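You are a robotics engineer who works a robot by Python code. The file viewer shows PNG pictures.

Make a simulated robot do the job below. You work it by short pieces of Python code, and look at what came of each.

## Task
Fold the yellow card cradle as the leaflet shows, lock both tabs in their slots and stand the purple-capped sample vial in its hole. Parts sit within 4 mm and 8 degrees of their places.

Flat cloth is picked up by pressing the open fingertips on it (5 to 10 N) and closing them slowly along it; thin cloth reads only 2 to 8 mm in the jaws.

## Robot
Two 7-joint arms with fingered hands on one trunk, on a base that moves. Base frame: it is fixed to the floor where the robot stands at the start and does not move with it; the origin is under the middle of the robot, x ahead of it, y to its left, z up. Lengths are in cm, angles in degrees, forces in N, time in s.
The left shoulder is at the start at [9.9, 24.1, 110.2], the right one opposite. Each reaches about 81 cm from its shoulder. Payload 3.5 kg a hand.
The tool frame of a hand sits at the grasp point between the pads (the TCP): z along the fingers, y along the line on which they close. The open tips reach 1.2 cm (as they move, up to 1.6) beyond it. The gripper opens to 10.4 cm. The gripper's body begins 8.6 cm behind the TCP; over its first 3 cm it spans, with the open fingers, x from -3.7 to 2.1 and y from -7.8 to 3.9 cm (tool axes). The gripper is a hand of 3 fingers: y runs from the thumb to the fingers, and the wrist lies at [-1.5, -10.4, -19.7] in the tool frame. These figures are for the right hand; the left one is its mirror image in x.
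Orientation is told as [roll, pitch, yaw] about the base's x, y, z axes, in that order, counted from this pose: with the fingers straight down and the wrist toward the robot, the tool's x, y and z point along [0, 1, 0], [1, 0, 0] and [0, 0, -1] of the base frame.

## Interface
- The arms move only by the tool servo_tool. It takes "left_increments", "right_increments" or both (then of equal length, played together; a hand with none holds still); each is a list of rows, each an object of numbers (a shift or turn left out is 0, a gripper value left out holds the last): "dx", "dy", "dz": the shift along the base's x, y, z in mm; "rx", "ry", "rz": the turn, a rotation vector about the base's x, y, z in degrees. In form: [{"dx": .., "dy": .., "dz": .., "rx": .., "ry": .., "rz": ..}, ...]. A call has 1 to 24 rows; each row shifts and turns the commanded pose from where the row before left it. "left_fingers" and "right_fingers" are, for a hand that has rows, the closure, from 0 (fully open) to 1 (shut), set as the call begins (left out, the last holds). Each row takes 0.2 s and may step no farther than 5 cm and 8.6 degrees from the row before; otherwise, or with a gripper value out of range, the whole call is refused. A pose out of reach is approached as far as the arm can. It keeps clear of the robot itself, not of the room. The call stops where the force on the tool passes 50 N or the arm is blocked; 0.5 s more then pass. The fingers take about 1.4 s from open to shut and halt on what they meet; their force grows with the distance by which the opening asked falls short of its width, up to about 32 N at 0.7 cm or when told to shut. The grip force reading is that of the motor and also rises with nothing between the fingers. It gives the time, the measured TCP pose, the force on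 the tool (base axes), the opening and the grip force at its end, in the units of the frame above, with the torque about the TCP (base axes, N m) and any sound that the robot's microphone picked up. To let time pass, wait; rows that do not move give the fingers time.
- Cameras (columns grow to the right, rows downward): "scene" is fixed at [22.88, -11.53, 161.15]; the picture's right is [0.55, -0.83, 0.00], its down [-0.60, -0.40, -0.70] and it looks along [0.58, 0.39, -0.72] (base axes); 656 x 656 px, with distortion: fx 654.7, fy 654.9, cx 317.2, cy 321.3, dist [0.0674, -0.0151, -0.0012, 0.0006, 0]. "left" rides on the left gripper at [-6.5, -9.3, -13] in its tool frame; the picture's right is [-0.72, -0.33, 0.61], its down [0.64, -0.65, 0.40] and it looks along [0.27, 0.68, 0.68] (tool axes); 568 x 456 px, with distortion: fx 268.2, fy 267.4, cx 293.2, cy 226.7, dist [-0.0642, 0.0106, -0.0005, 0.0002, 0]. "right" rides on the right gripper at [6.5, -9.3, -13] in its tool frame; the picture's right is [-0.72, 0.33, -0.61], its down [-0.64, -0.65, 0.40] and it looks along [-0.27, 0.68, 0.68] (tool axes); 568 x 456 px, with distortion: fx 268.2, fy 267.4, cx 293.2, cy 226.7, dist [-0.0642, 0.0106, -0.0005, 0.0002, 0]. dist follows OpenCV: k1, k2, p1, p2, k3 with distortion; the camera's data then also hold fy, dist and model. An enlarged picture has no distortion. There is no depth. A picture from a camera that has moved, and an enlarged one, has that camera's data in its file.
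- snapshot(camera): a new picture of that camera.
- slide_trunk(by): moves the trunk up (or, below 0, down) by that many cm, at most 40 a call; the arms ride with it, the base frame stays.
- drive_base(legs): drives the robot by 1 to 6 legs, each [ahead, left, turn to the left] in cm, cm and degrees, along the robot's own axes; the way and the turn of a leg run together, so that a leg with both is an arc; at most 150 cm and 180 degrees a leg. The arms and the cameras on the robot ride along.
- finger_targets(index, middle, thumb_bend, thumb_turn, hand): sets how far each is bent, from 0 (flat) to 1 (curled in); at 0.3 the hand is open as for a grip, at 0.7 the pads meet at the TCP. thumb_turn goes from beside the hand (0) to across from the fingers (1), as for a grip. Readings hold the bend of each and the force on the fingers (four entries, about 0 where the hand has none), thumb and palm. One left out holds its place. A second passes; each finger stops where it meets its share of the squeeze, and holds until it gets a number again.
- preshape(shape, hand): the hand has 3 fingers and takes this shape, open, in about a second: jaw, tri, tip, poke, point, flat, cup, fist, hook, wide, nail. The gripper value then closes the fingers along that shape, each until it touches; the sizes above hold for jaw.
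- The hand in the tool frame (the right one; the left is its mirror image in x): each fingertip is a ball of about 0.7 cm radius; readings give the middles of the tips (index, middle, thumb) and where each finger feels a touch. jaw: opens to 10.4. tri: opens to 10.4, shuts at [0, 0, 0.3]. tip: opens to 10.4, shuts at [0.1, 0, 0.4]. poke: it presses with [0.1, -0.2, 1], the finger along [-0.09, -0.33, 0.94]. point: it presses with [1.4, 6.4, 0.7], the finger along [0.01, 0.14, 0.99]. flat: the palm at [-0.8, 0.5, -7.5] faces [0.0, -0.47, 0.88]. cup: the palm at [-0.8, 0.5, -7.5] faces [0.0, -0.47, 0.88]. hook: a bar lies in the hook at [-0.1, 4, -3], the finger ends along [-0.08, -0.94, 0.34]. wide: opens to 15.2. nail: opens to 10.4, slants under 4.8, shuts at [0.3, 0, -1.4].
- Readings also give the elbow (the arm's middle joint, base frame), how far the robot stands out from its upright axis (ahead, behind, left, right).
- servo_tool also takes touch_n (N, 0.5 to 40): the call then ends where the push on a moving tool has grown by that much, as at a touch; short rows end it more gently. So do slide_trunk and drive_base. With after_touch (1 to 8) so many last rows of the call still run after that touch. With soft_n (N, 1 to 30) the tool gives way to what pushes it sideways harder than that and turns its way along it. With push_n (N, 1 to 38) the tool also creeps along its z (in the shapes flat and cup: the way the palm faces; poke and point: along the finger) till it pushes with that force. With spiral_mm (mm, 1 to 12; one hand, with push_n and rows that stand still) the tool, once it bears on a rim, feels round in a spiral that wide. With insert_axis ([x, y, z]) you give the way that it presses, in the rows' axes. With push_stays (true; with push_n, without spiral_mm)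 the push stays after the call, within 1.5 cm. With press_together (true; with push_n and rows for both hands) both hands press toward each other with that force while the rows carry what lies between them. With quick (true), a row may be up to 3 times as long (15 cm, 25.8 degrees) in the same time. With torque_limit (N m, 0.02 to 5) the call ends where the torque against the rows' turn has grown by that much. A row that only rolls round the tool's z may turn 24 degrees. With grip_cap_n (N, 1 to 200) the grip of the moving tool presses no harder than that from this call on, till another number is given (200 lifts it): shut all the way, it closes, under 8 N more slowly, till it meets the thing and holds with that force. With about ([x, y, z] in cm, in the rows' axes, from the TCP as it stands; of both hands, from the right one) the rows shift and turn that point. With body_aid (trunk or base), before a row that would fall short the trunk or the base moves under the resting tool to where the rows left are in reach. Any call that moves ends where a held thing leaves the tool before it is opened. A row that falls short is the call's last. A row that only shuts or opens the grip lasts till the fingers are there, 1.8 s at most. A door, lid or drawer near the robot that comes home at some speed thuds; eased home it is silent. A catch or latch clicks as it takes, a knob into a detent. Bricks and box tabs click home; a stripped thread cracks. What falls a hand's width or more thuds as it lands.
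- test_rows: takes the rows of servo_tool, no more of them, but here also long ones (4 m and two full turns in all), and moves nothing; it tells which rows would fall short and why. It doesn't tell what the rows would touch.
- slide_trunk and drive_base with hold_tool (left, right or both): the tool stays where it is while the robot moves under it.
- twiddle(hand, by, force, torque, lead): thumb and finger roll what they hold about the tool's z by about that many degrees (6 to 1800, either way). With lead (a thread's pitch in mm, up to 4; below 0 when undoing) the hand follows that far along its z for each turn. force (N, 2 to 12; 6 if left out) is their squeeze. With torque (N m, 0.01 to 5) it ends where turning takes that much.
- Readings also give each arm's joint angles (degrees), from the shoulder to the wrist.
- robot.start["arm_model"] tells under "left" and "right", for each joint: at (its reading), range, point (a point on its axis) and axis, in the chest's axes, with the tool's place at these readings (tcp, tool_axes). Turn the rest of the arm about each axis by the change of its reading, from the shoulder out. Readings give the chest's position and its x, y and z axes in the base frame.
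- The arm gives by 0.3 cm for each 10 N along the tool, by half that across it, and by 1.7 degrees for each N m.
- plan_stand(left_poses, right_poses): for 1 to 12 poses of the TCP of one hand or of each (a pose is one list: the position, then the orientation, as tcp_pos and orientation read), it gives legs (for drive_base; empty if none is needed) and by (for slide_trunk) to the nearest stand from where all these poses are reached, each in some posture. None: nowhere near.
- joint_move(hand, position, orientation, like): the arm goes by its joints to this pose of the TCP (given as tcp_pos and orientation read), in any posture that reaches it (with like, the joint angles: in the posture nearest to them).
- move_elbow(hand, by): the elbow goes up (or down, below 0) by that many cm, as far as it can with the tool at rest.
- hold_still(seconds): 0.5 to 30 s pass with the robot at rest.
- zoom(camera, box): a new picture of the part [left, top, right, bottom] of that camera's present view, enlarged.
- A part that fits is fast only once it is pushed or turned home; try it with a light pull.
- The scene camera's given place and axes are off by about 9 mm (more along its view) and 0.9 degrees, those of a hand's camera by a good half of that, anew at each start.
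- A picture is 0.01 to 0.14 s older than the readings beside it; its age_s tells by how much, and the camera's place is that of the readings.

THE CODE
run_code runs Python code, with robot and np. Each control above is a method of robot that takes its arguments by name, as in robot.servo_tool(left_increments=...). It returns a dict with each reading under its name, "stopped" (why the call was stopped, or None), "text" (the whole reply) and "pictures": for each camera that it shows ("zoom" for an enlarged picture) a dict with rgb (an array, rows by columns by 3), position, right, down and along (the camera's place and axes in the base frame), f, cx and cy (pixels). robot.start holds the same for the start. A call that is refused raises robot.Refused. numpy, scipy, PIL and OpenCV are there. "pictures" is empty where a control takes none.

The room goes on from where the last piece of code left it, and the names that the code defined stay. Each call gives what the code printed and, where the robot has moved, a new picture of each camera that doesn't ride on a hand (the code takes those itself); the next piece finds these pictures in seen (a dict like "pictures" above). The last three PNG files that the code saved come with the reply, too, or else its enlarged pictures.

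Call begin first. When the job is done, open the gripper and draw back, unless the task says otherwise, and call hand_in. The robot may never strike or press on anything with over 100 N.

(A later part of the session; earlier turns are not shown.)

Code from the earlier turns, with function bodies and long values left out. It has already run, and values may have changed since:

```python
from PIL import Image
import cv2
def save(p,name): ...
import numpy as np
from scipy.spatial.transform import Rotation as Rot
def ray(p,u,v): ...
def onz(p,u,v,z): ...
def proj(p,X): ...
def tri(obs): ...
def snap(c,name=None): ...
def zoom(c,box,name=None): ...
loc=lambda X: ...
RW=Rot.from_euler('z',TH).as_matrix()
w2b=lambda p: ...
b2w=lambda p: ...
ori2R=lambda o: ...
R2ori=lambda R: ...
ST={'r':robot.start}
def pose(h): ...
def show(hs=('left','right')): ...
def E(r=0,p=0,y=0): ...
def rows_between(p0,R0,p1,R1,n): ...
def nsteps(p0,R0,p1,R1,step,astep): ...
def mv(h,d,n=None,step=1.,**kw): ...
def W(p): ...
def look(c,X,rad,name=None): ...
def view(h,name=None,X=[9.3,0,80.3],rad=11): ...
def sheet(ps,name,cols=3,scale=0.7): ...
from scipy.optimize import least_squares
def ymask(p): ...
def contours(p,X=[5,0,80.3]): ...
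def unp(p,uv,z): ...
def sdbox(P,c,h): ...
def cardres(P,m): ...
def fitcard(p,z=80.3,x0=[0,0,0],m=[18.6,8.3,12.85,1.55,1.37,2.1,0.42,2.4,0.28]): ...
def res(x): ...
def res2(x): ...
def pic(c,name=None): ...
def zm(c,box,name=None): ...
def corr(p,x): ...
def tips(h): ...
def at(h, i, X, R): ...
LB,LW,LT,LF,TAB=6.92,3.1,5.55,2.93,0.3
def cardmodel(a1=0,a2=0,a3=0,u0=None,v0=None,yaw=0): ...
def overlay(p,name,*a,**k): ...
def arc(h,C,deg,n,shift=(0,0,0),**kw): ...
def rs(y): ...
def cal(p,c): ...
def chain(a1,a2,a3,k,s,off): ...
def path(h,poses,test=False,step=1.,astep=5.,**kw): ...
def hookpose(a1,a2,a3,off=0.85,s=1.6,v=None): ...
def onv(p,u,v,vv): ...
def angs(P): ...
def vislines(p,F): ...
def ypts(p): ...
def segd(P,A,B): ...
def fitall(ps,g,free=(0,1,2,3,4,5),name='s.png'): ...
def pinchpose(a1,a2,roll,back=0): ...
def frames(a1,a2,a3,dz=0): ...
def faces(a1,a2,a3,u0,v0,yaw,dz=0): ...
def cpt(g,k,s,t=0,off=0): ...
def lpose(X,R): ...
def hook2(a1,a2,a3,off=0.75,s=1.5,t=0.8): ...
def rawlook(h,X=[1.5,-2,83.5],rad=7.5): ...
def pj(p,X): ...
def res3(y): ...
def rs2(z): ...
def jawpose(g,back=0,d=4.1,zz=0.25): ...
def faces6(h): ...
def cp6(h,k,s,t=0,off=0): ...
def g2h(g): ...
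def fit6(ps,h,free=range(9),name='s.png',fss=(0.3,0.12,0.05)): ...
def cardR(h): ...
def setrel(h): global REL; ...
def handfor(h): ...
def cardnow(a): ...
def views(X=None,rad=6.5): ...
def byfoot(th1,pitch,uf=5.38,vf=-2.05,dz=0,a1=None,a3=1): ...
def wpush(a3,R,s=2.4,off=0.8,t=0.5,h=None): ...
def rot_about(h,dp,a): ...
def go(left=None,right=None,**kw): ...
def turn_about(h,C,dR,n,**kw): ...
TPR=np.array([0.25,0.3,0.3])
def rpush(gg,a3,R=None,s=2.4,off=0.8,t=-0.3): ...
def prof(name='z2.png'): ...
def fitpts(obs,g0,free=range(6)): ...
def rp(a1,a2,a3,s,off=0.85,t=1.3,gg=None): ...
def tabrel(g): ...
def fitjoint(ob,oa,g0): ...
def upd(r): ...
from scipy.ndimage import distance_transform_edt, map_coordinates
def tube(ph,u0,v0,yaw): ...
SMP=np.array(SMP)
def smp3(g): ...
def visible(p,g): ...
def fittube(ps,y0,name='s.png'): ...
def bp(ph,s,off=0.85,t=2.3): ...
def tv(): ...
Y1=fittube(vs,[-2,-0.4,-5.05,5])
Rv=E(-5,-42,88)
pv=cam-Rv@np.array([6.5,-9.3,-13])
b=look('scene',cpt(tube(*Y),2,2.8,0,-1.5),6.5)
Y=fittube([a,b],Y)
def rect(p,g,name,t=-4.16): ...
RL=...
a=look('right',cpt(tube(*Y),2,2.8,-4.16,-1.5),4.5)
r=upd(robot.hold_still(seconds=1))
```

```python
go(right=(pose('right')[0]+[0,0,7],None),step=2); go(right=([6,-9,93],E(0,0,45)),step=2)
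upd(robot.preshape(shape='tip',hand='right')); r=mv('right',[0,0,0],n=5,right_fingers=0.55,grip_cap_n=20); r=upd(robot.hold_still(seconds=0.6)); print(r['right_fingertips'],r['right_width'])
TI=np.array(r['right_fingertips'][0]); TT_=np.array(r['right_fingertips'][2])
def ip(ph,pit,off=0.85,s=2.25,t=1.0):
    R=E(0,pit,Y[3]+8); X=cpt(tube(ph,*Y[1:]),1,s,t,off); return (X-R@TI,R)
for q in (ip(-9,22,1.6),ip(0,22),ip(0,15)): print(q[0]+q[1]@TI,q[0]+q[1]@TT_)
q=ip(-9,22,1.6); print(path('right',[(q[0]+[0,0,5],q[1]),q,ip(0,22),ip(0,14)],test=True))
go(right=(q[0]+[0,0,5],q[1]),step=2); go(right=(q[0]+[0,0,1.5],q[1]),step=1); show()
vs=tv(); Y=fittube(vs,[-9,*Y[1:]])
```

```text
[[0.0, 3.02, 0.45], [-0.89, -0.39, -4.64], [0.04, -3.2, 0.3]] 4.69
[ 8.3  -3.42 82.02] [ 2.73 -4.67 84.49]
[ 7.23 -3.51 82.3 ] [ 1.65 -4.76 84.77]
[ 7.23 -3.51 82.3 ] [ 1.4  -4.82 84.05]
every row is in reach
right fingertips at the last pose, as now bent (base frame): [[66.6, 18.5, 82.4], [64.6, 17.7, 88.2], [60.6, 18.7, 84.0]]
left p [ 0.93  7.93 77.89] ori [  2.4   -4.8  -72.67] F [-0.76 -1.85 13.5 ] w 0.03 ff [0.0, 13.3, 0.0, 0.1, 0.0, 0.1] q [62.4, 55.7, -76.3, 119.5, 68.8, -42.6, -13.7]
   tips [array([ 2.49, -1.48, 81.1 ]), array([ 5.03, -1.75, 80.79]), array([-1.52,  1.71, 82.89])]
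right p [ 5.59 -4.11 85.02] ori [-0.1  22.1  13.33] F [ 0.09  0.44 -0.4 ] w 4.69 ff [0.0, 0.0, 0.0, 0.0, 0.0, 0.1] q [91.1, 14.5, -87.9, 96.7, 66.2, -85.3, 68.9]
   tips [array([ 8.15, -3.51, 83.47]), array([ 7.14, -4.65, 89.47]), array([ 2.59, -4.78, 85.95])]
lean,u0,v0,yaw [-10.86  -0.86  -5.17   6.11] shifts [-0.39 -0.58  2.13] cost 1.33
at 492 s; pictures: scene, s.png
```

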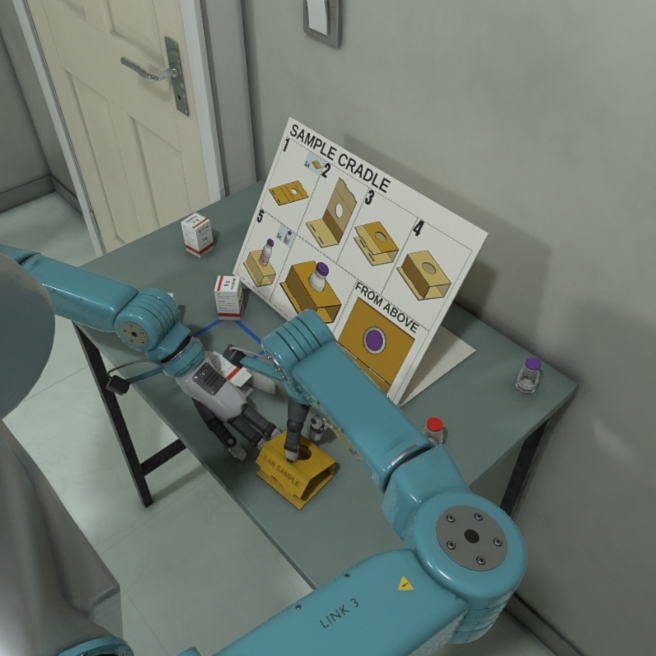

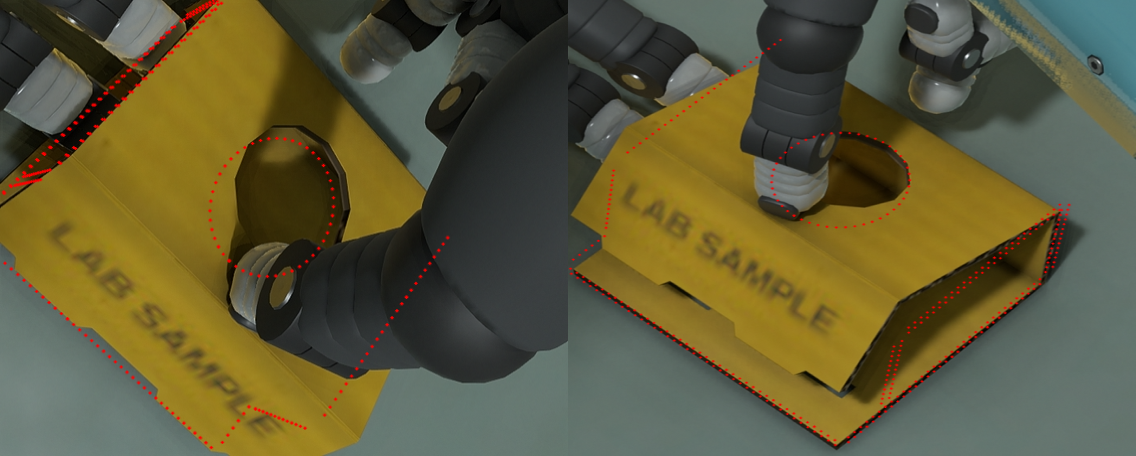

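```python
mv('right',[0,0,5],step=1.5)
Rn=E(3,-8,-72); r=turn_about('left',tips('left')[1],Rn@RL.T,6,push_n=11,push_stays=True,insert_axis=[0,0,-1]); RL=Rn; show(['left'])
ext=[]
for off in (0.13,-0.13):
    for t in np.arange(-4.1,4.11,0.15):
        at_=abs(t); s=LF+TAB*np.clip(min((at_-1.0)/0.2,(3.2-at_)/0.22),0,1); ext.append((3,s,t,off))
for sg in(1,-1):
    for t in np.arange(1.0,3.25,0.2): ext+=[(0,1.14,sg*t,-0.13),(0,1.58,sg*t,-0.13)]
SMP=np.vstack([SMP,ext])
def fitg(ps,g0,name='s.png',tries=((0,0,0),(4,-4,4),(-4,4,-4),(0,4,-6),(0,-4,6))):
    DT=[]
    for p in ps:
        im=cv2.GaussianBlur(p['rgb'].astype(np.float32),(0,0),1.0); f=np.log(np.maximum(im[...,0]-0.7*im[...,2]+25,5))*90-250
        DT.append(distance_transform_edt(~(cv2.Canny(np.clip(f,0,255).astype(np.uint8),20,45)>0)))
    def uv(y,i): return pj(ps[i],Rot.from_euler('z',y[5],degrees=True).apply(smp3(y[:6]))+[y[3],y[4],0]+y[6+3*i:9+3*i])
    best=None
    for d in tries:
        y=np.r_[g0,np.zeros(3*len(ps))]; y[:3]+=d
        for fs in(5,2,1):
            V=[visible(p,y[:6]) for p in ps]
            def f(y): return np.concatenate([map_coordinates(DT[i],uv(y,i)[V[i]][:,::-1].T,order=1,mode='constant',cval=15) for i in range(len(ps))]+[y[6:]*8]*6)
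            s=least_squares(f,y,loss='cauchy',f_scale=fs,x_scale=[10,10,10,1,1,10]+[1]*(len(y)-6),max_nfev=30); y=s.x
        c=s.cost/len(s.fun)
        if best is None or c<best[0]: best=(c,y,V)
    c,y,V=best; ims=[]
    for i,p in enumerate(ps):
        im=p['rgb'].copy()
        for q in uv(y,i)[V[i]]: cv2.circle(im,tuple((q*16).round().astype(int).tolist()),14,(255,0,0),-1,cv2.LINE_AA,4)
        ims.append(im)
    sheet(ims,name,len(ims),1.0 if len(ims)<3 else 0.8); print('g',y[:6],'shifts',y[6:],'cost',round(c,2),'tab-slot du,dz',tabrel(y)); return y[:6]
go(right=([7,-12,91],E(0,-10,60)),step=2); go(right=([7,-16,86.5],E(-5,-30,85)),step=1.5)
G=fitg([look('right',[3,-6,82],5.5),look('scene',[2.5,-5,82.3],6.5)],[82,75,63,-0.45,-5.1,5])
```

```text
left p [ 1.15  7.76 76.98] ori [  3.3   -9.7  -72.67] F [-1.12 -2.05  9.5 ] w 0.03 ff [0.0, 9.6, 0.0, 0.0, 0.1, 0.1] q [59.2, 57.3, -76.4, 118.6, 69.9, -35.0, -18.1]
   tips [array([ 2.58, -1.37, 80.96]), array([ 5.04, -1.5 , 80.7 ]), array([-1.49,  1.94, 82.34])]
g [81.69 79.65 69.19 -0.49 -4.86  5.12] shifts [ 0.03 -0.05 -0.04 -0.03  0.05 -0.06] cost 0.41 tab-slot du,dz [-1.3   2.22]
at 499 s; pictures: scene, s.png
```

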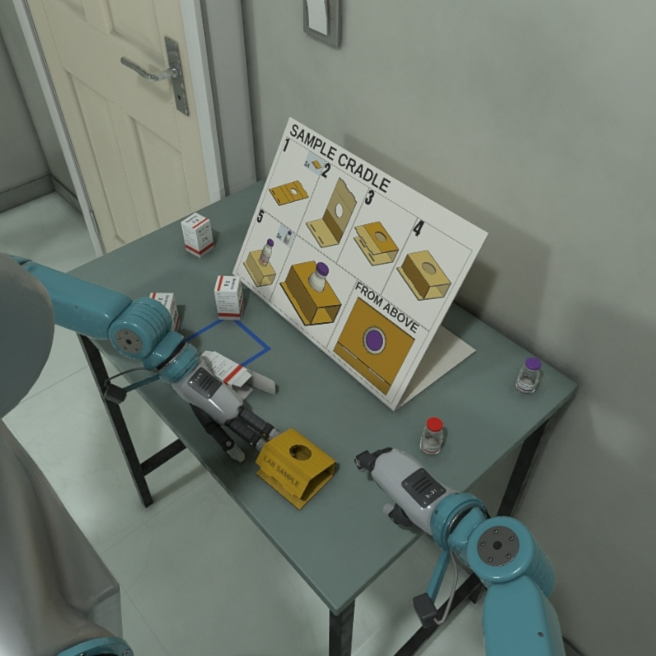

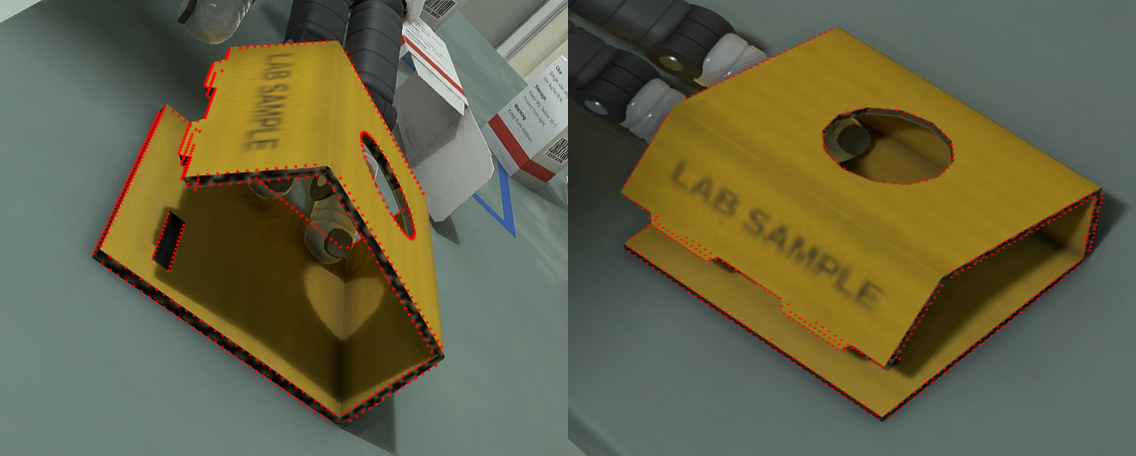

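```python
go(right=([6,-11,93],E(0,-5,50)),step=2); go(right=([4,-4.5,93],E(0,10,8)),step=2)
upd(robot.preshape(shape='nail',hand='right')); mv('right',[0,0,0],n=3,right_fingers=0.1)
NT=[]
for c in (0.2,0.28,0.36,0.42,0.48,0.54,0.6):
    r=mv('right',[0,0,0],n=3,right_fingers=c); NT.append((c,np.array(r['right_fingertips'][0]),np.array(r['right_fingertips'][2]))); print(c,r['right_width'],r['right_fingertips'],np.linalg.norm(NT[-1][1]-NT[-1][2]).round(2))
    if c in(0.36,0.48): look('left',pose('right')[0]+[0,0,2],6,f'z{c}.png')
```

```text
0.2 8.12 [[0.09, 3.0, 0.71], [-0.83, -0.35, -5.04], [0.11, -2.62, 0.29]] 5.64
0.28 7.55 [[0.04, 4.42, 0.42], [-0.84, -0.38, -4.67], [-0.05, -4.57, 0.34]] 8.99
0.36 6.91 [[0.04, 3.36, 0.07], [-0.89, -0.26, -4.77], [0.0, -3.63, 0.23]] 6.99
0.42 6.05 [[-0.03, 3.72, -0.58], [-0.93, -0.47, -4.69], [-0.02, -3.8, -0.44]] 7.52
0.48 5.43 [[0.0, 3.3, -0.87], [-0.93, -0.47, -4.69], [-0.04, -3.42, -0.99]] 6.72
0.54 4.79 [[0.11, 3.09, -1.41], [-0.93, -0.47, -4.69], [0.15, -3.19, -1.41]] 6.28
0.6 4.14 [[0.16, 2.71, -1.42], [-0.93, -0.41, -4.72], [0.11, -2.81, -1.46]] 5.52
at 515 s; pictures: scene, z0.36.png, z0.48.png
```

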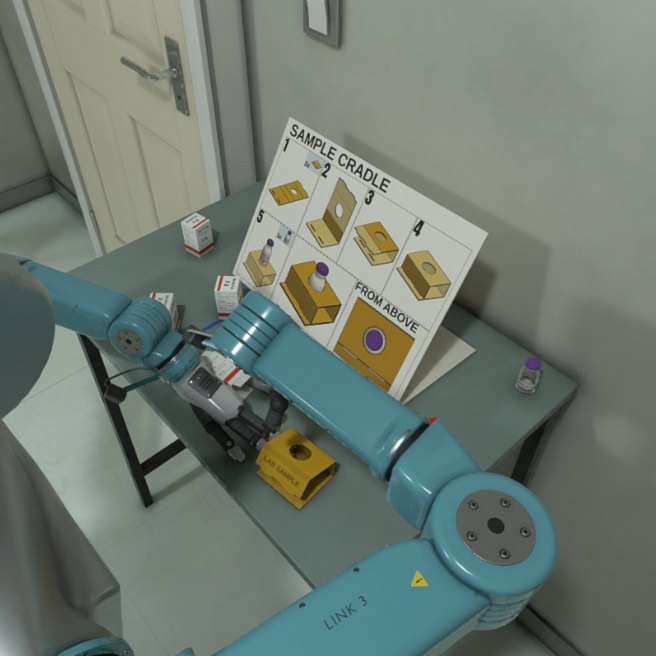

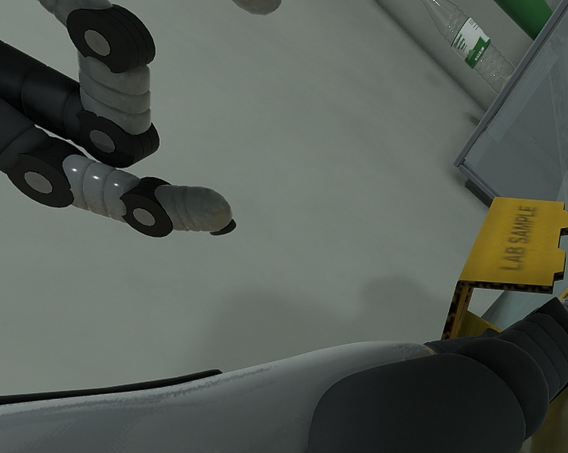

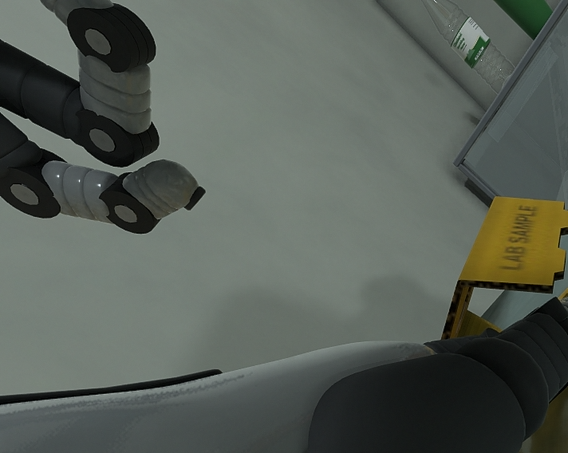

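```python
upd(robot.preshape(shape='tip',hand='right')); mv('right',[0,0,0],n=4,right_fingers=0.25)
for c in (0.3,0.36,0.40,0.44,0.48,0.52):
    out=[]
    r=mv('right',[0,0,0],n=1,right_fingers=c); out.append(r)
    for _ in range(3): out.append(mv('right',[0,0,0],n=1))
    print(c,[(q['right_width'],q['right_fingertips'][0][1],q['right_fingertips'][2][1]) for q in out],out[-1]['right_fingertips'])
```

```text
0.3 [(7.18, 4.33, -4.54), (7.18, 4.33, -4.54), (7.18, 4.33, -4.54), (7.18, 4.33, -4.54)] [[0.03, 4.33, 0.45], [-0.93, -0.46, -4.67], [0.05, -4.54, 0.3]]
0.36 [(6.57, 4.0, -4.11), (6.67, 4.0, -4.11), (6.67, 4.0, -4.11), (6.67, 4.0, -4.11)] [[0.03, 4.0, 0.36], [-0.93, -0.46, -4.67], [0.05, -4.11, 0.29]]
0.4 [(6.19, 3.82, -3.76), (6.19, 3.82, -3.89), (6.19, 3.82, -3.89), (6.19, 3.82, -3.89)] [[-0.01, 3.82, 0.35], [-0.93, -0.46, -4.67], [-0.04, -3.89, 0.27]]
0.44 [(5.7, 3.49, -3.57), (5.76, 3.6, -3.7), (5.76, 3.6, -3.7), (5.76, 3.6, -3.7)] [[-0.04, 3.6, 0.3], [-0.93, -0.46, -4.67], [-0.01, -3.7, 0.29]]
0.48 [(5.28, 3.26, -3.4), (5.33, 3.4, -3.56), (5.33, 3.4, -3.56), (5.33, 3.4, -3.56)] [[0.06, 3.4, 0.46], [-0.93, -0.46, -4.67], [0.0, -3.56, 0.32]]
0.52 [(4.86, 3.06, -3.16), (4.84, 3.21, -3.16), (4.84, 3.21, -3.16), (4.84, 3.21, -3.16)] [[0.02, 3.21, 0.35], [-0.93, -0.46, -4.67], [-0.06, -3.16, 0.26]]
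at 529 s; pictures: scene
```

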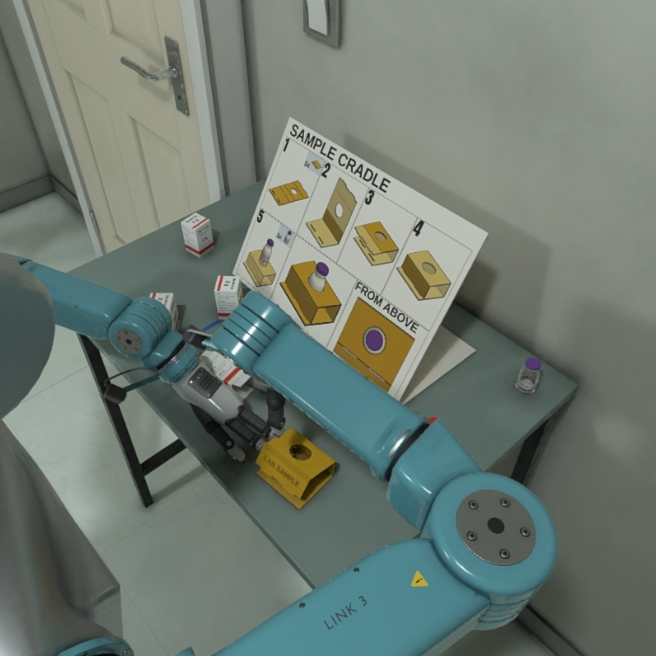

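```python
def clamp(a1,a2,a3,s,h=2.35,extra=0,t=0.3,gg=None):
    gg=G if gg is None else gg; q=[a1,a2,a3,*gg[3:]]
    Xt=cpt(q,3,s,t,0.81+extra); Xi=cpt(q,1,h,t,0.81+extra); d=Xi-Xt; L=np.linalg.norm(d)
    R=E(0,-np.degrees(np.arcsin(d[2]/L)),gg[5]); return ((Xt+Xi)/2-R@np.array([0,-0.05,0.33]),R),(11.85-L)/10.35
CQ=[(82,79,68,2.3),(85,80,77,2.25),(88,80,87,2.2),(91,79,97,2.15),(94,76,106,2.1),(96,73,114,2.05)]
for q in CQ: P,c=clamp(*q); print(q,P[0],R2ori(P[1]),round(c,3),tabrel([*q[:3],*G[3:]]))
P0,c0=clamp(*CQ[0],extra=0.5); print(c0,path('right',[P0]+[clamp(*q)[0] for q in CQ],test=True))
mv('right',[0,0,0],n=4,right_fingers=float(c0))
go(right=(P0[0]+[0,0,4],P0[1]),step=1.5); go(right=P0,step=0.6,touch_n=3); go(right=P0,step=0.3); show()
look('scene',[2.5,-5,82.8],7,'z1.png'); look('right',[2.5,-5,82.8],6,'z2.png');
```

```text
(82, 79, 68, 2.3) [ 3.59 -4.19 83.31] [ 0.   10.25  5.12] 0.353 [-1.38  2.31]
(85, 80, 77, 2.25) [ 3.54 -4.2  82.97] [0.   4.7  5.12] 0.382 [-1.05  1.54]
(88, 80, 87, 2.2) [ 3.55 -4.2  82.71] [0.   0.12 5.12] 0.414 [-0.6  1. ]
(91, 79, 97, 2.15) [ 3.58 -4.19 82.54] [ 0.   -3.22  5.12] 0.447 [-0.13  0.71]
(94, 76, 106, 2.1) [ 3.6  -4.19 82.52] [-0.   -4.28  5.12] 0.475 [0.22 0.71]
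(96, 73, 114, 2.05) [ 3.64 -4.19 82.57] [ 0.   -3.95  5.12] 0.5 [0.51 0.86]
0.2629300180673382 every row is in reach
right fingertips at the last pose, as now bent (base frame): [[66.1, 18.2, 82.5], [62.1, 18.0, 87.4], [59.8, 19.3, 82.2]]
left p [ 1.19  7.77 76.91] ori [  3.3  -10.1  -72.37] F [-0.19 -0.46  9.8 ] w 0.0 ff [0.2, 10.3, 0.1, 0.1, 0.0, 0.1] q [58.8, 57.5, -76.3, 118.6, 69.7, -34.4, -18.1]
   tips [array([ 2.6 , -1.34, 80.95]), array([ 5.09, -1.55, 80.79]), array([-1.43,  1.97, 82.31])]
right p [ 3.49 -4.19 83.38] ori [ 0.3  11.7   5.13] F [ 0.37 -0.63 -0.1 ] w 7.59 ff [0.1, 0.0, 0.1, 0.0, 0.0, 0.1] q [90.5, 16.3, -93.5, 109.9, 52.6, -87.0, 90.4]
   tips [array([ 7.83, -3.8 , 82.04]), array([ 4.07, -5.1 , 88.04]), array([-1.14, -4.58, 83.98])]
at 534 s; pictures: scene, z1.png, z2.png
```

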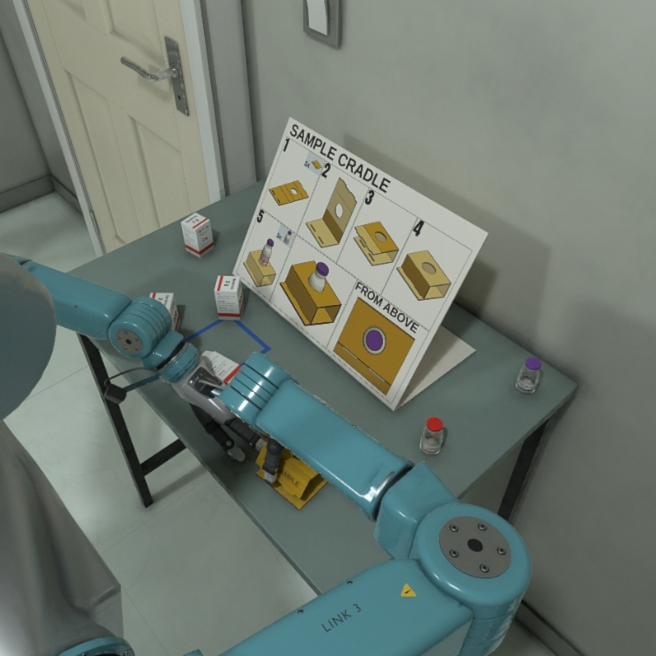

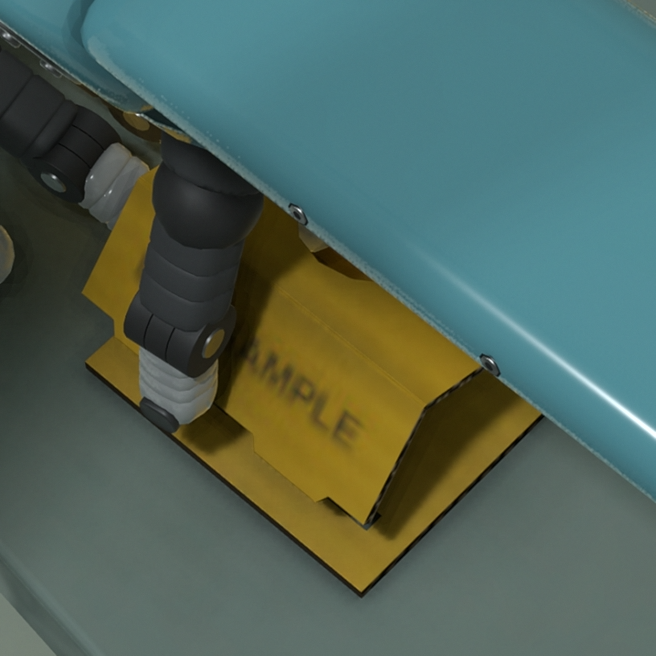

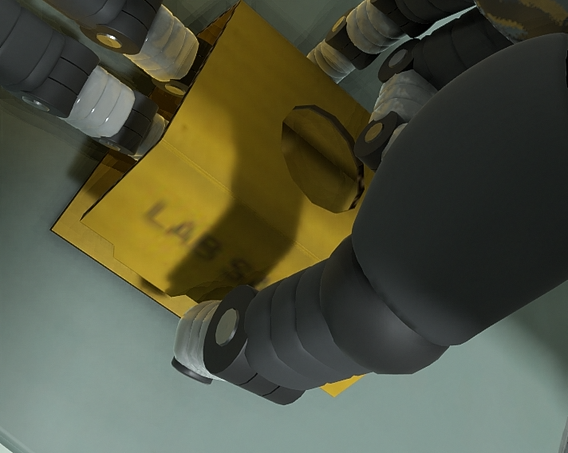

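```python
print(ST['r']['right_elbow']); r=upd(robot.move_elbow(hand='right',by=-10)); print(r['right_elbow']); go(right=P0,step=0.3)
def cstep(q,**k):
    P,c=clamp(*q,**k); r=go(right=P,step=0.12,astep=2,right_fingers=float(c),grip_cap_n=12); r=upd(robot.hold_still(seconds=0.5))
    print(q,'c',round(c,3),'w',r['right_width'],'ff',r['right_finger forces'],'F',RW.T@np.array(r['right_force']),'L',r['left_finger forces'][:2],r.get('right_touch'))
for q in CQ[:3]: cstep(q)
def v3(): return [look('right',[2.5,-4,82.3],6),look('scene',[2.5,-5,82.3],6.5)]
g=fitg(v3(),[*CQ[2][:3],*G[3:]])
```

```text
[48.93, -8.56, 106.62]
[45.21, -5.92, 96.41]
(82, 79, 68, 2.3) c 0.353 w 7.12 ff [0.0, 0.0, 0.0, 0.1, 0.1, 0.1] F [ 1.12 -0.33 -0.7 ] L [0.1, 10.4] None
(85, 80, 77, 2.25) c 0.382 w 5.51 ff [5.8, 0.0, 0.0, 0.1, 3.8, 0.0] F [ 2.01  0.21 -0.3 ] L [0.1, 10.6] [[0.0, 2.99, 0.54], None, [0.02, -2.91, 0.3]]
(88, 80, 87, 2.2) c 0.414 w 6.36 ff [0.3, 0.1, 0.1, 0.1, 1.2, 0.0] F [-0.51  0.38  1.  ] L [0.0, 10.4] [None, None, [0.11, -3.08, 0.44]]
g [113.59  55.77 115.28  -0.44  -4.4    1.1 ] shifts [ -0.    -0.    -0.01   7.57   6.79 -15.49] cost 1.4 tab-slot du,dz [-0.32  0.61]
at 541 s; pictures: scene, s.png
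```

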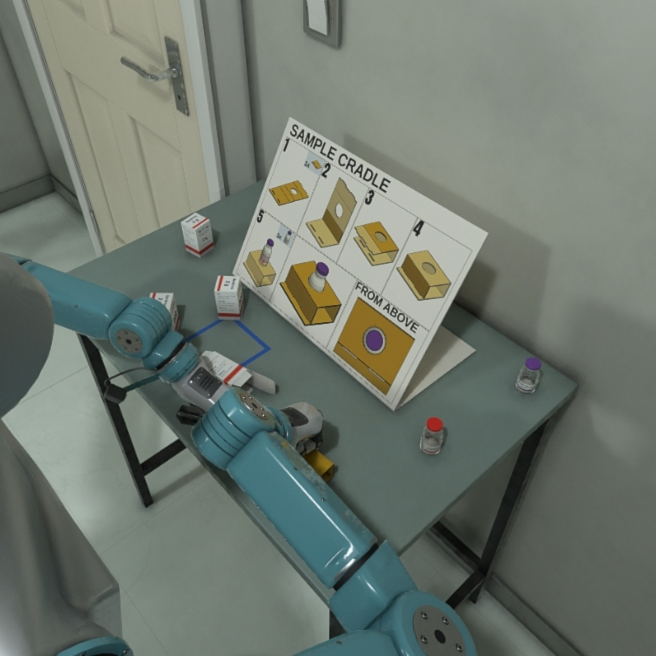

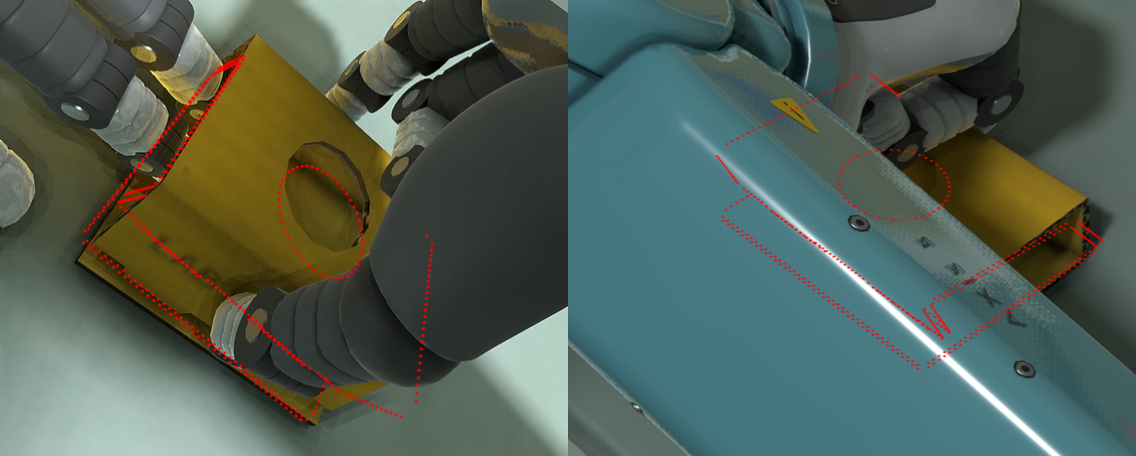

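```python
r=upd(robot.move_elbow(hand='right',by=18)); print(r['right_elbow']); show()
look('scene',[2.5,-6,82.3],6,'z1.png'); look('left',[2.5,-3,82.3],6,'z2.png'); look('right',[2.5,-3,82.3],6,'z3.png');
```

```text
[50.14, -6.59, 113.47]
left p [ 1.19  7.76 76.92] ori [  3.3  -10.2  -72.37] F [-0.87 -0.23 10.7 ] w 0.0 ff [0.1, 10.5, 0.1, 0.0, 0.1, 0.0] q [58.7, 57.4, -76.3, 118.4, 69.7, -34.2, -18.3]
   tips [array([ 2.6 , -1.34, 80.98]), array([ 5.24, -1.54, 80.79]), array([-1.44,  1.97, 82.33])]
right p [ 3.54 -4.33 82.73] ori [-0.3   0.3   5.13] F [ 1.53  0.09 -0.5 ] w 5.81 ff [1.2, 0.1, 0.0, 0.1, 0.2, 0.0] q [105.0, 11.8, -113.8, 117.0, 45.8, -78.6, 111.5]
   tips [array([ 7.19, -4.06, 82.33]), array([ 3.22, -5.26, 87.85]), array([-0.11, -4.58, 82.47])]
at 543 s; pictures: scene, z1.png, z2.png, z3.png
```

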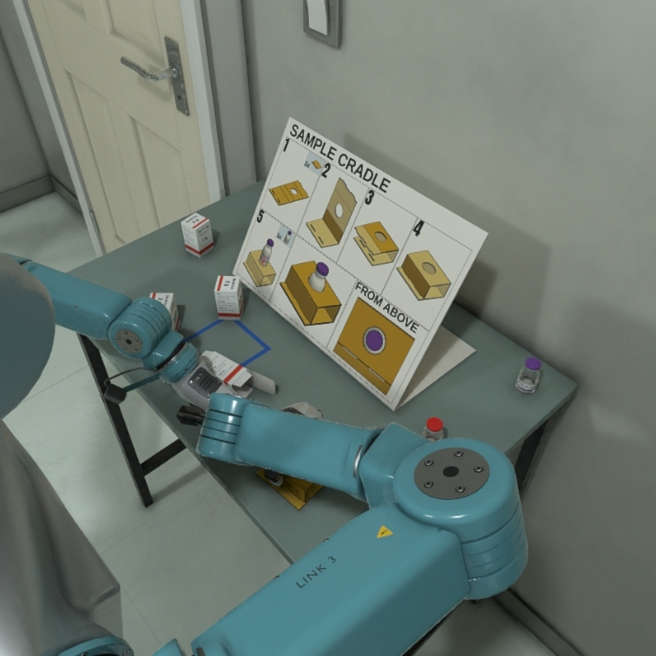

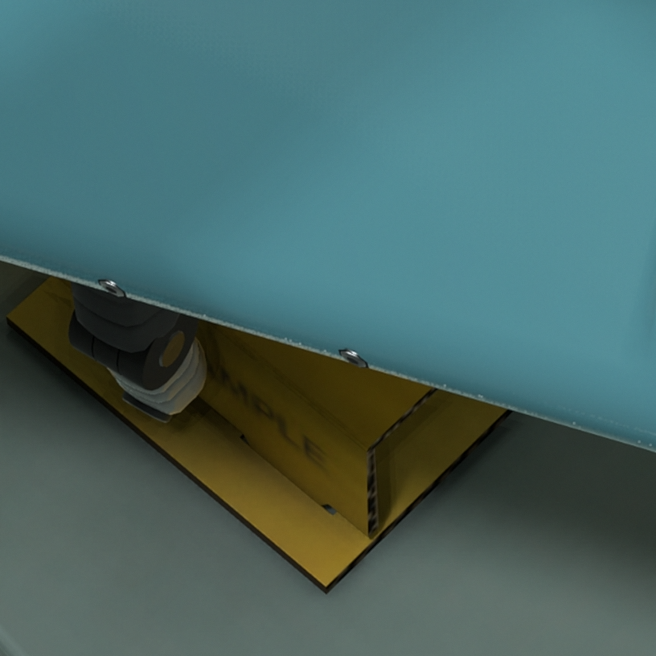

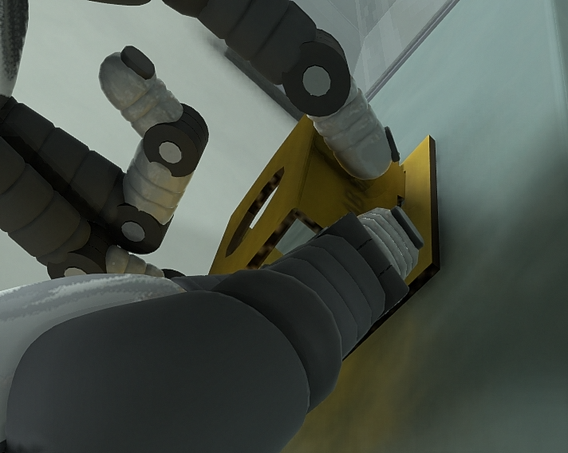

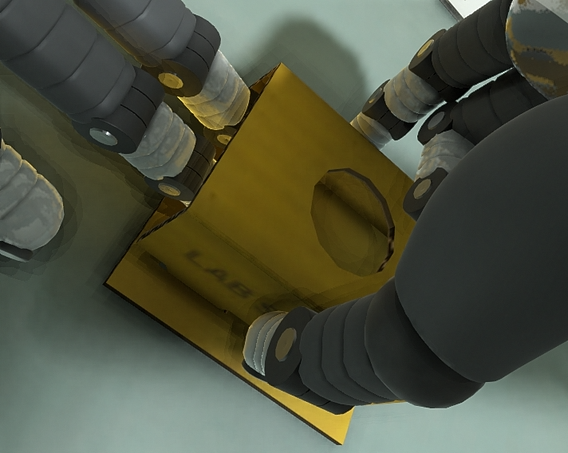

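```python
def openaway():
    mv('right',[0,0,0],n=4,right_fingers=0.22); mv('right',[0,0,6],step=1.5)
    go(right=([7,-12,91],E(0,-10,60)),step=2); go(right=([7,-16,86.5],E(-5,-30,85)),step=1.5)
openaway()
def v4(): return [look('right',[3,-6,82],5.5),look('scene',[2.5,-5,82.3],6.5)]
G=fitg(v4(),[84,79,78,*G[3:]]); show()
```

```text
g [89.49 88.27 89.47 -0.54 -4.84  4.92] shifts [ 0.02 -0.06 -0.05 -0.02  0.06 -0.04] cost 0.45 tab-slot du,dz [-0.11 -0.04]
left p [ 1.2   7.75 76.9 ] ori [  3.3  -10.1  -72.37] F [-0.29 -0.08 10.2 ] w 0.0 ff [0.2, 10.3, 0.0, 0.1, 0.1, 0.1] q [58.4, 57.0, -76.6, 117.7, 69.8, -33.9, -18.7]
   tips [array([ 2.62, -1.36, 80.94]), array([ 5.18, -1.55, 80.82]), array([-1.42,  1.95, 82.3 ])]
right p [  6.9  -16.16  86.58] ori [ -4.8  -30.2   85.03] F [ 0.19  0.05 -0.1 ] w 8.2 ff [0.1, 0.0, 0.1, 0.0, 0.0, 0.0] q [74.8, 57.7, -83.0, 102.1, 140.7, -35.7, -83.2]
   tips [array([  7.32, -11.94,  88.52]), array([  7.12, -18.86,  90.47]), array([  6.62, -20.08,  83.95])]
at 549 s; pictures: scene, s.png
```

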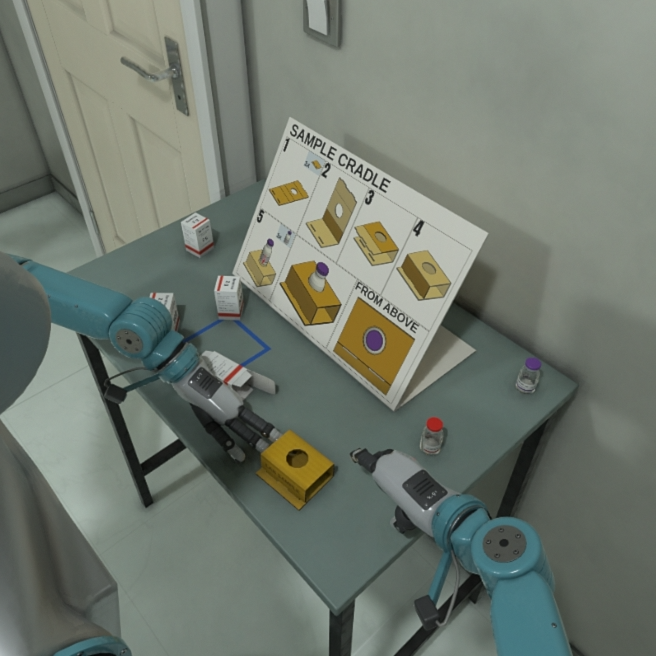

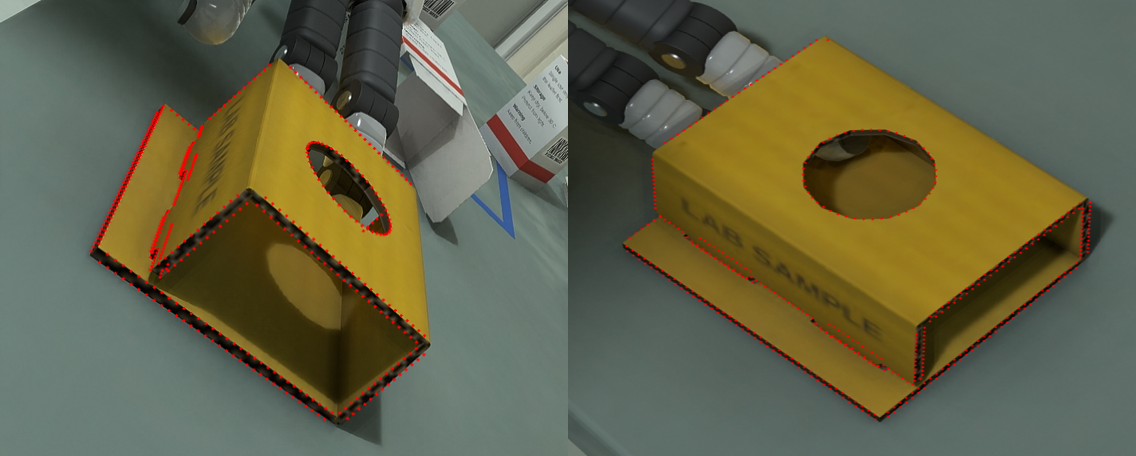

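```python
a=look('right',cpt(G,2,2.8,-4.16,-1.5),4.6); rect(a,G,'z1.png')
upd(robot.preshape(shape='poke',hand='right'))
RD=E(-4,-19,G[5]+85); X=cpt(G,2,4.95,-0.3,0.13+0.75)
go(right=(X+[0.5,-4,3.5]-RD@TPR,RD),step=2.5); go(right=(X+[0,0,0.6]-RD@TPR,RD),step=1.2); go(right=(X+[0,0,0.35]-RD@TPR,RD),step=0.3); show(['right'])
vs=[look('right',[2,-6,82],5),look('scene',[2.5,-5,82.3],6.5)]; g=fitg(vs,G,tries=((0,0,0),))
```

```text
right p [ 1.78 -5.32 84.93] ori [ -3.9  -18.7   89.73] F [0.87 0.23 0.2 ] w 0.0 ff [0.0, 0.0, 0.0, 0.0, 0.0, 0.0] q [95.5, 40.8, -107.0, 112.1, 108.6, -20.1, -40.8]
   tips [array([ 1.52, -5.13, 84.7 ]), array([ 2.26, -7.22, 89.26]), array([ 0.89, -6.93, 88.59])]
g [89.89 88.2  89.92 -0.63 -4.82  4.79] shifts [-0.03 -0.01 -0.02  0.03  0.01  0.05] cost 0.88 tab-slot du,dz [-0.09 -0.07]
at 554 s; pictures: scene, z1.png, s.png
```

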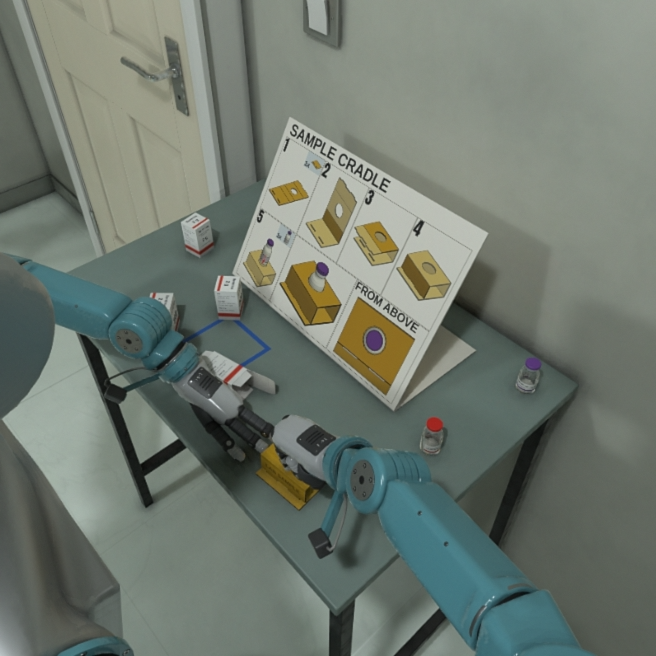

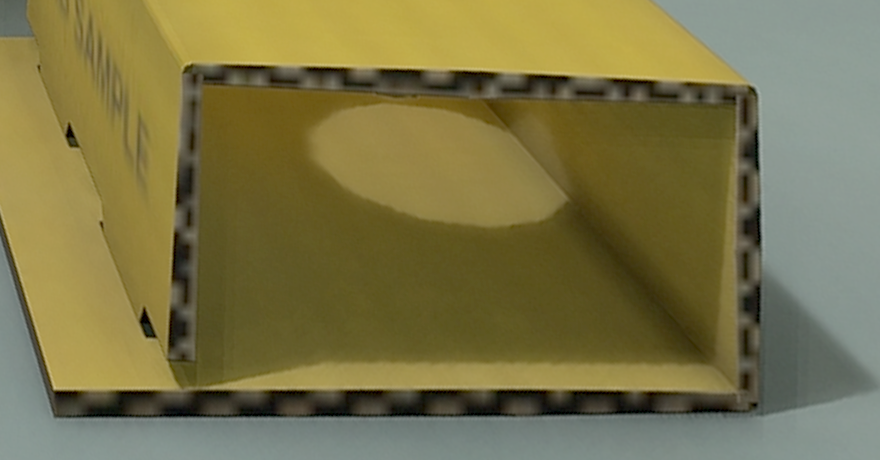

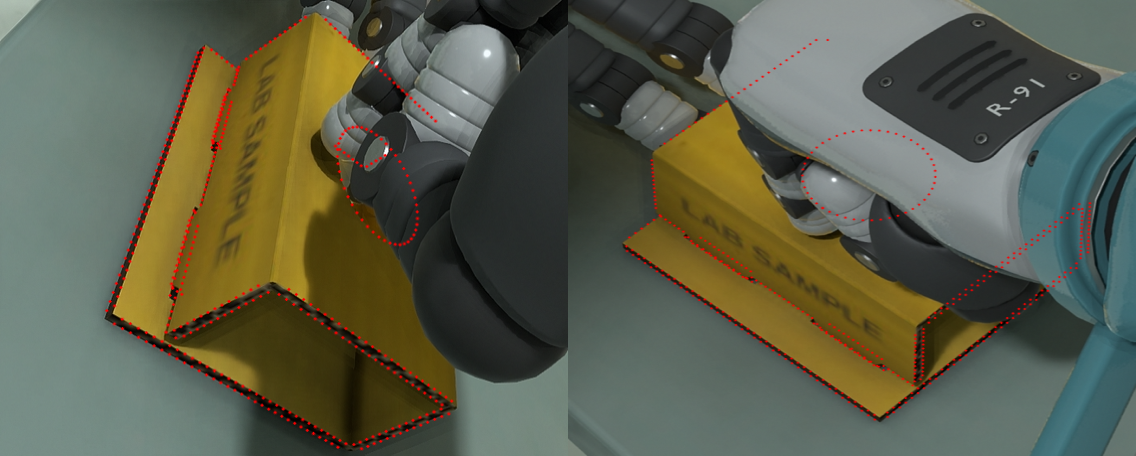

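```python
mv('right',[-0.1,0,0],n=1)
r=mv('right',[0,0,-1.15],n=14,touch_n=4); r=upd(robot.hold_still(seconds=0.6)); show(); print(r.get('right_touch'))
a=look('right',cpt(G,2,2.8,-4.16,-1.5),4.8); rect(a,G,'z1.png'); look('scene',cpt(G,0,1.36,0,-0.5),4.2,'z2.png');
```

```text
>>> heard: click, click
left p [ 1.11  7.73 76.87] ori [  3.4  -10.1  -72.37] F [ 0.08 -0.7  10.7 ] w 9.58 ff [0.1, 10.7, 0.0, 0.1, 0.0, 0.0] q [58.7, 57.4, -76.3, 118.3, 69.7, -34.2, -18.3]
   tips [array([ 2.6 , -1.29, 80.98]), array([ 5.15, -1.62, 80.71]), array([-1.51,  1.93, 82.26])]
right p [ 1.67 -5.51 84.24] ori [ -3.9  -18.7   89.73] F [ 0.96 -0.89  0.4 ] w 0.0 ff [0.1, 0.1, 0.1, 0.0, 0.0, 0.0] q [95.0, 40.8, -107.7, 111.9, 109.0, -19.4, -41.9]
   tips [array([ 1.37, -5.49, 84.13]), array([ 2.15, -7.41, 88.57]), array([ 0.77, -7.11, 87.9 ])]
None
at 558 s; pictures: scene, z1.png, z2.png
```

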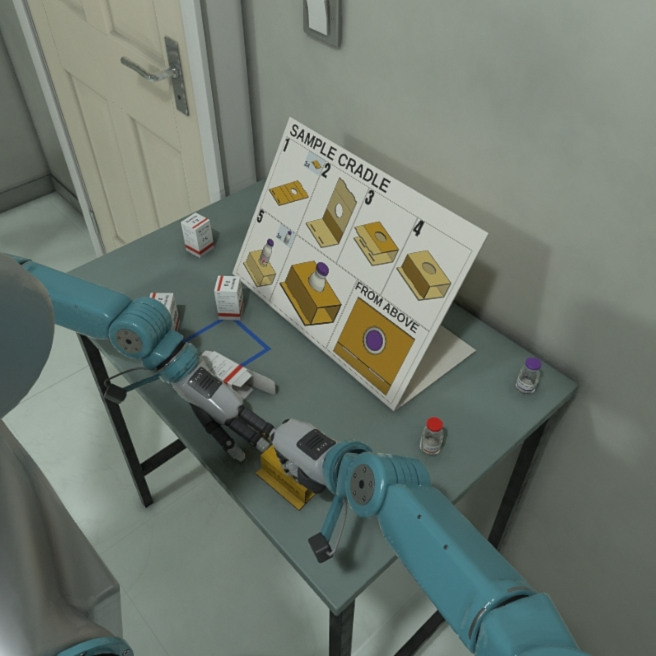

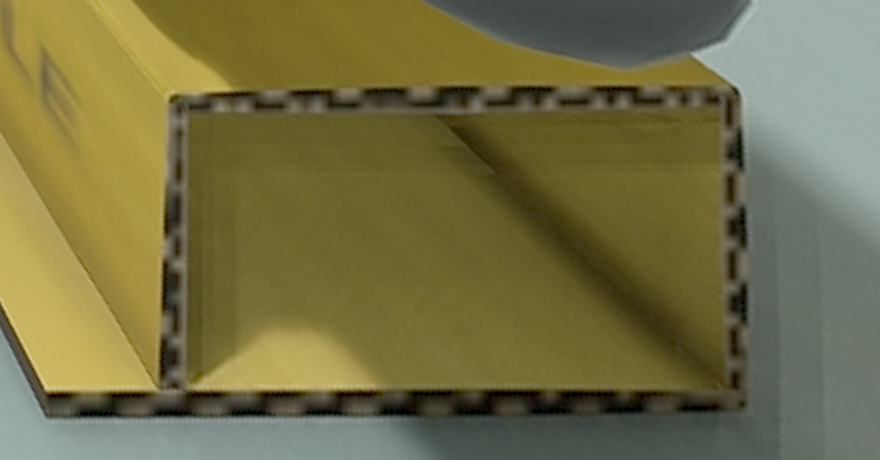

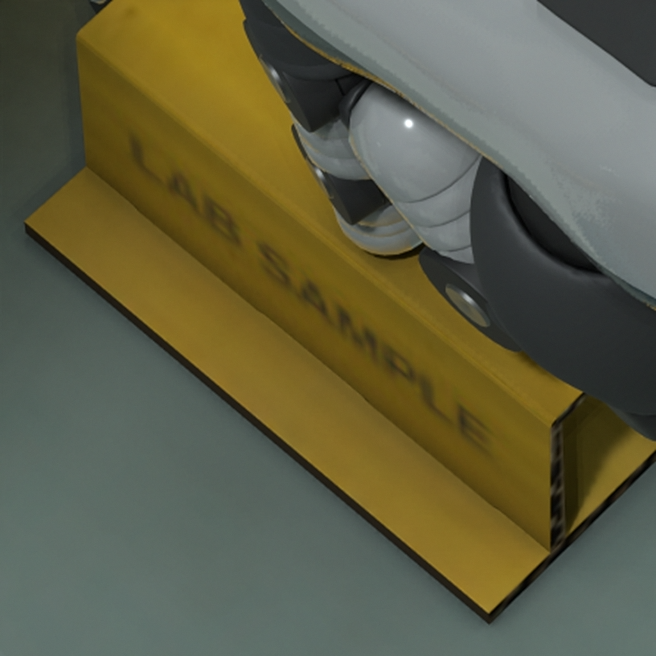

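```python
print(pose('left')); print(pose('right')); print(tips('left')); print(tips('right'))
```

```text
(array([ 1.11,  7.73, 76.87]), array([[ 0.95,  0.3 ,  0.11],
       [ 0.31, -0.94, -0.15],
       [ 0.06,  0.18, -0.98]]))
(array([ 1.67, -5.51, 84.24]), array([[-1.  ,  0.  ,  0.07],
       [ 0.03,  0.95,  0.32],
       [-0.06,  0.32, -0.95]]))
[array([ 2.6 , -1.29, 80.98]), array([ 5.15, -1.62, 80.71]), array([-1.51,  1.93, 82.26])]
[array([ 1.37, -5.49, 84.13]), array([ 2.15, -7.41, 88.57]), array([ 0.77, -7.11, 87.9 ])]
at 558 s; pictures: none, as the robot has not moved
```

```python
r=mv('right',[0,-0.3,2.0],step=1.)
show()
print(go(right=([7,-16,86.5],E(-5,-30,85)),test=True))
r=go(right=([5,-12,88],E(-5,-26,88)),step=1.5)
r=go(right=([7,-16,86.5],E(-5,-30,85)),step=1.5)
show()
V=v4()
sheet(V+[pic('left')],'a.png',2,1)
```

```text
left p [ 1.17  7.89 76.89] ori [  3.4  -10.1  -72.47] F [-0.32  0.85 11.5 ] w 0.0 ff [0.5, 10.5, 0.0, 0.0, 0.0, 0.0] q [58.7, 57.3, -76.4, 118.3, 69.7, -34.3, -18.3]
   tips [array([ 2.77, -1.11, 80.84]), array([ 5.19, -1.47, 80.73]), array([-1.46,  2.09, 82.28])]
right p [ 1.81 -5.79 86.34] ori [ -3.9  -18.7   89.73] F [ 0.47 -0.6   0.5 ] w 0.0 ff [0.0, 0.0, 0.0, 0.1, 0.0, 0.0] q [97.2, 42.2, -106.6, 113.7, 109.3, -21.2, -40.1]
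   tips [array([ 1.54, -5.56, 86.07]), array([ 2.29, -7.69, 90.67]), array([ 0.92, -7.39, 90.  ])]
every row is in reach
right fingertips at the last pose, as now bent (base frame): [[63.0, 7.0, 86.2], [62.7, 3.9, 90.3], [61.5, 4.8, 89.8]]
left p [ 1.17  7.93 76.88] ori [  3.4  -10.1  -72.47] F [-0.27  0.65 10.8 ] w 0.0 ff [0.3, 10.3, 0.0, 0.1, 0.0, 0.0] q [58.6, 57.3, -76.5, 118.1, 69.8, -34.1, -18.5]
   tips [array([ 2.75, -1.11, 80.98]), array([ 5.2 , -1.41, 80.63]), array([-1.46,  2.13, 82.27])]
right p [  7.   -16.08  86.33] ori [ -4.9  -30.1   85.03] F [-0.38 -0.93  0.4 ] w 0.0 ff [0.0, 0.0, 0.1, 0.1, 0.0, 0.1] q [73.0, 57.5, -80.4, 102.4, 138.2, -36.0, -81.2]
   tips [array([  6.76, -15.78,  86.11]), array([  7.17, -18.83,  90.21]), array([  5.85, -18.28,  89.58])]
at 562 s; pictures: scene, a.png
```

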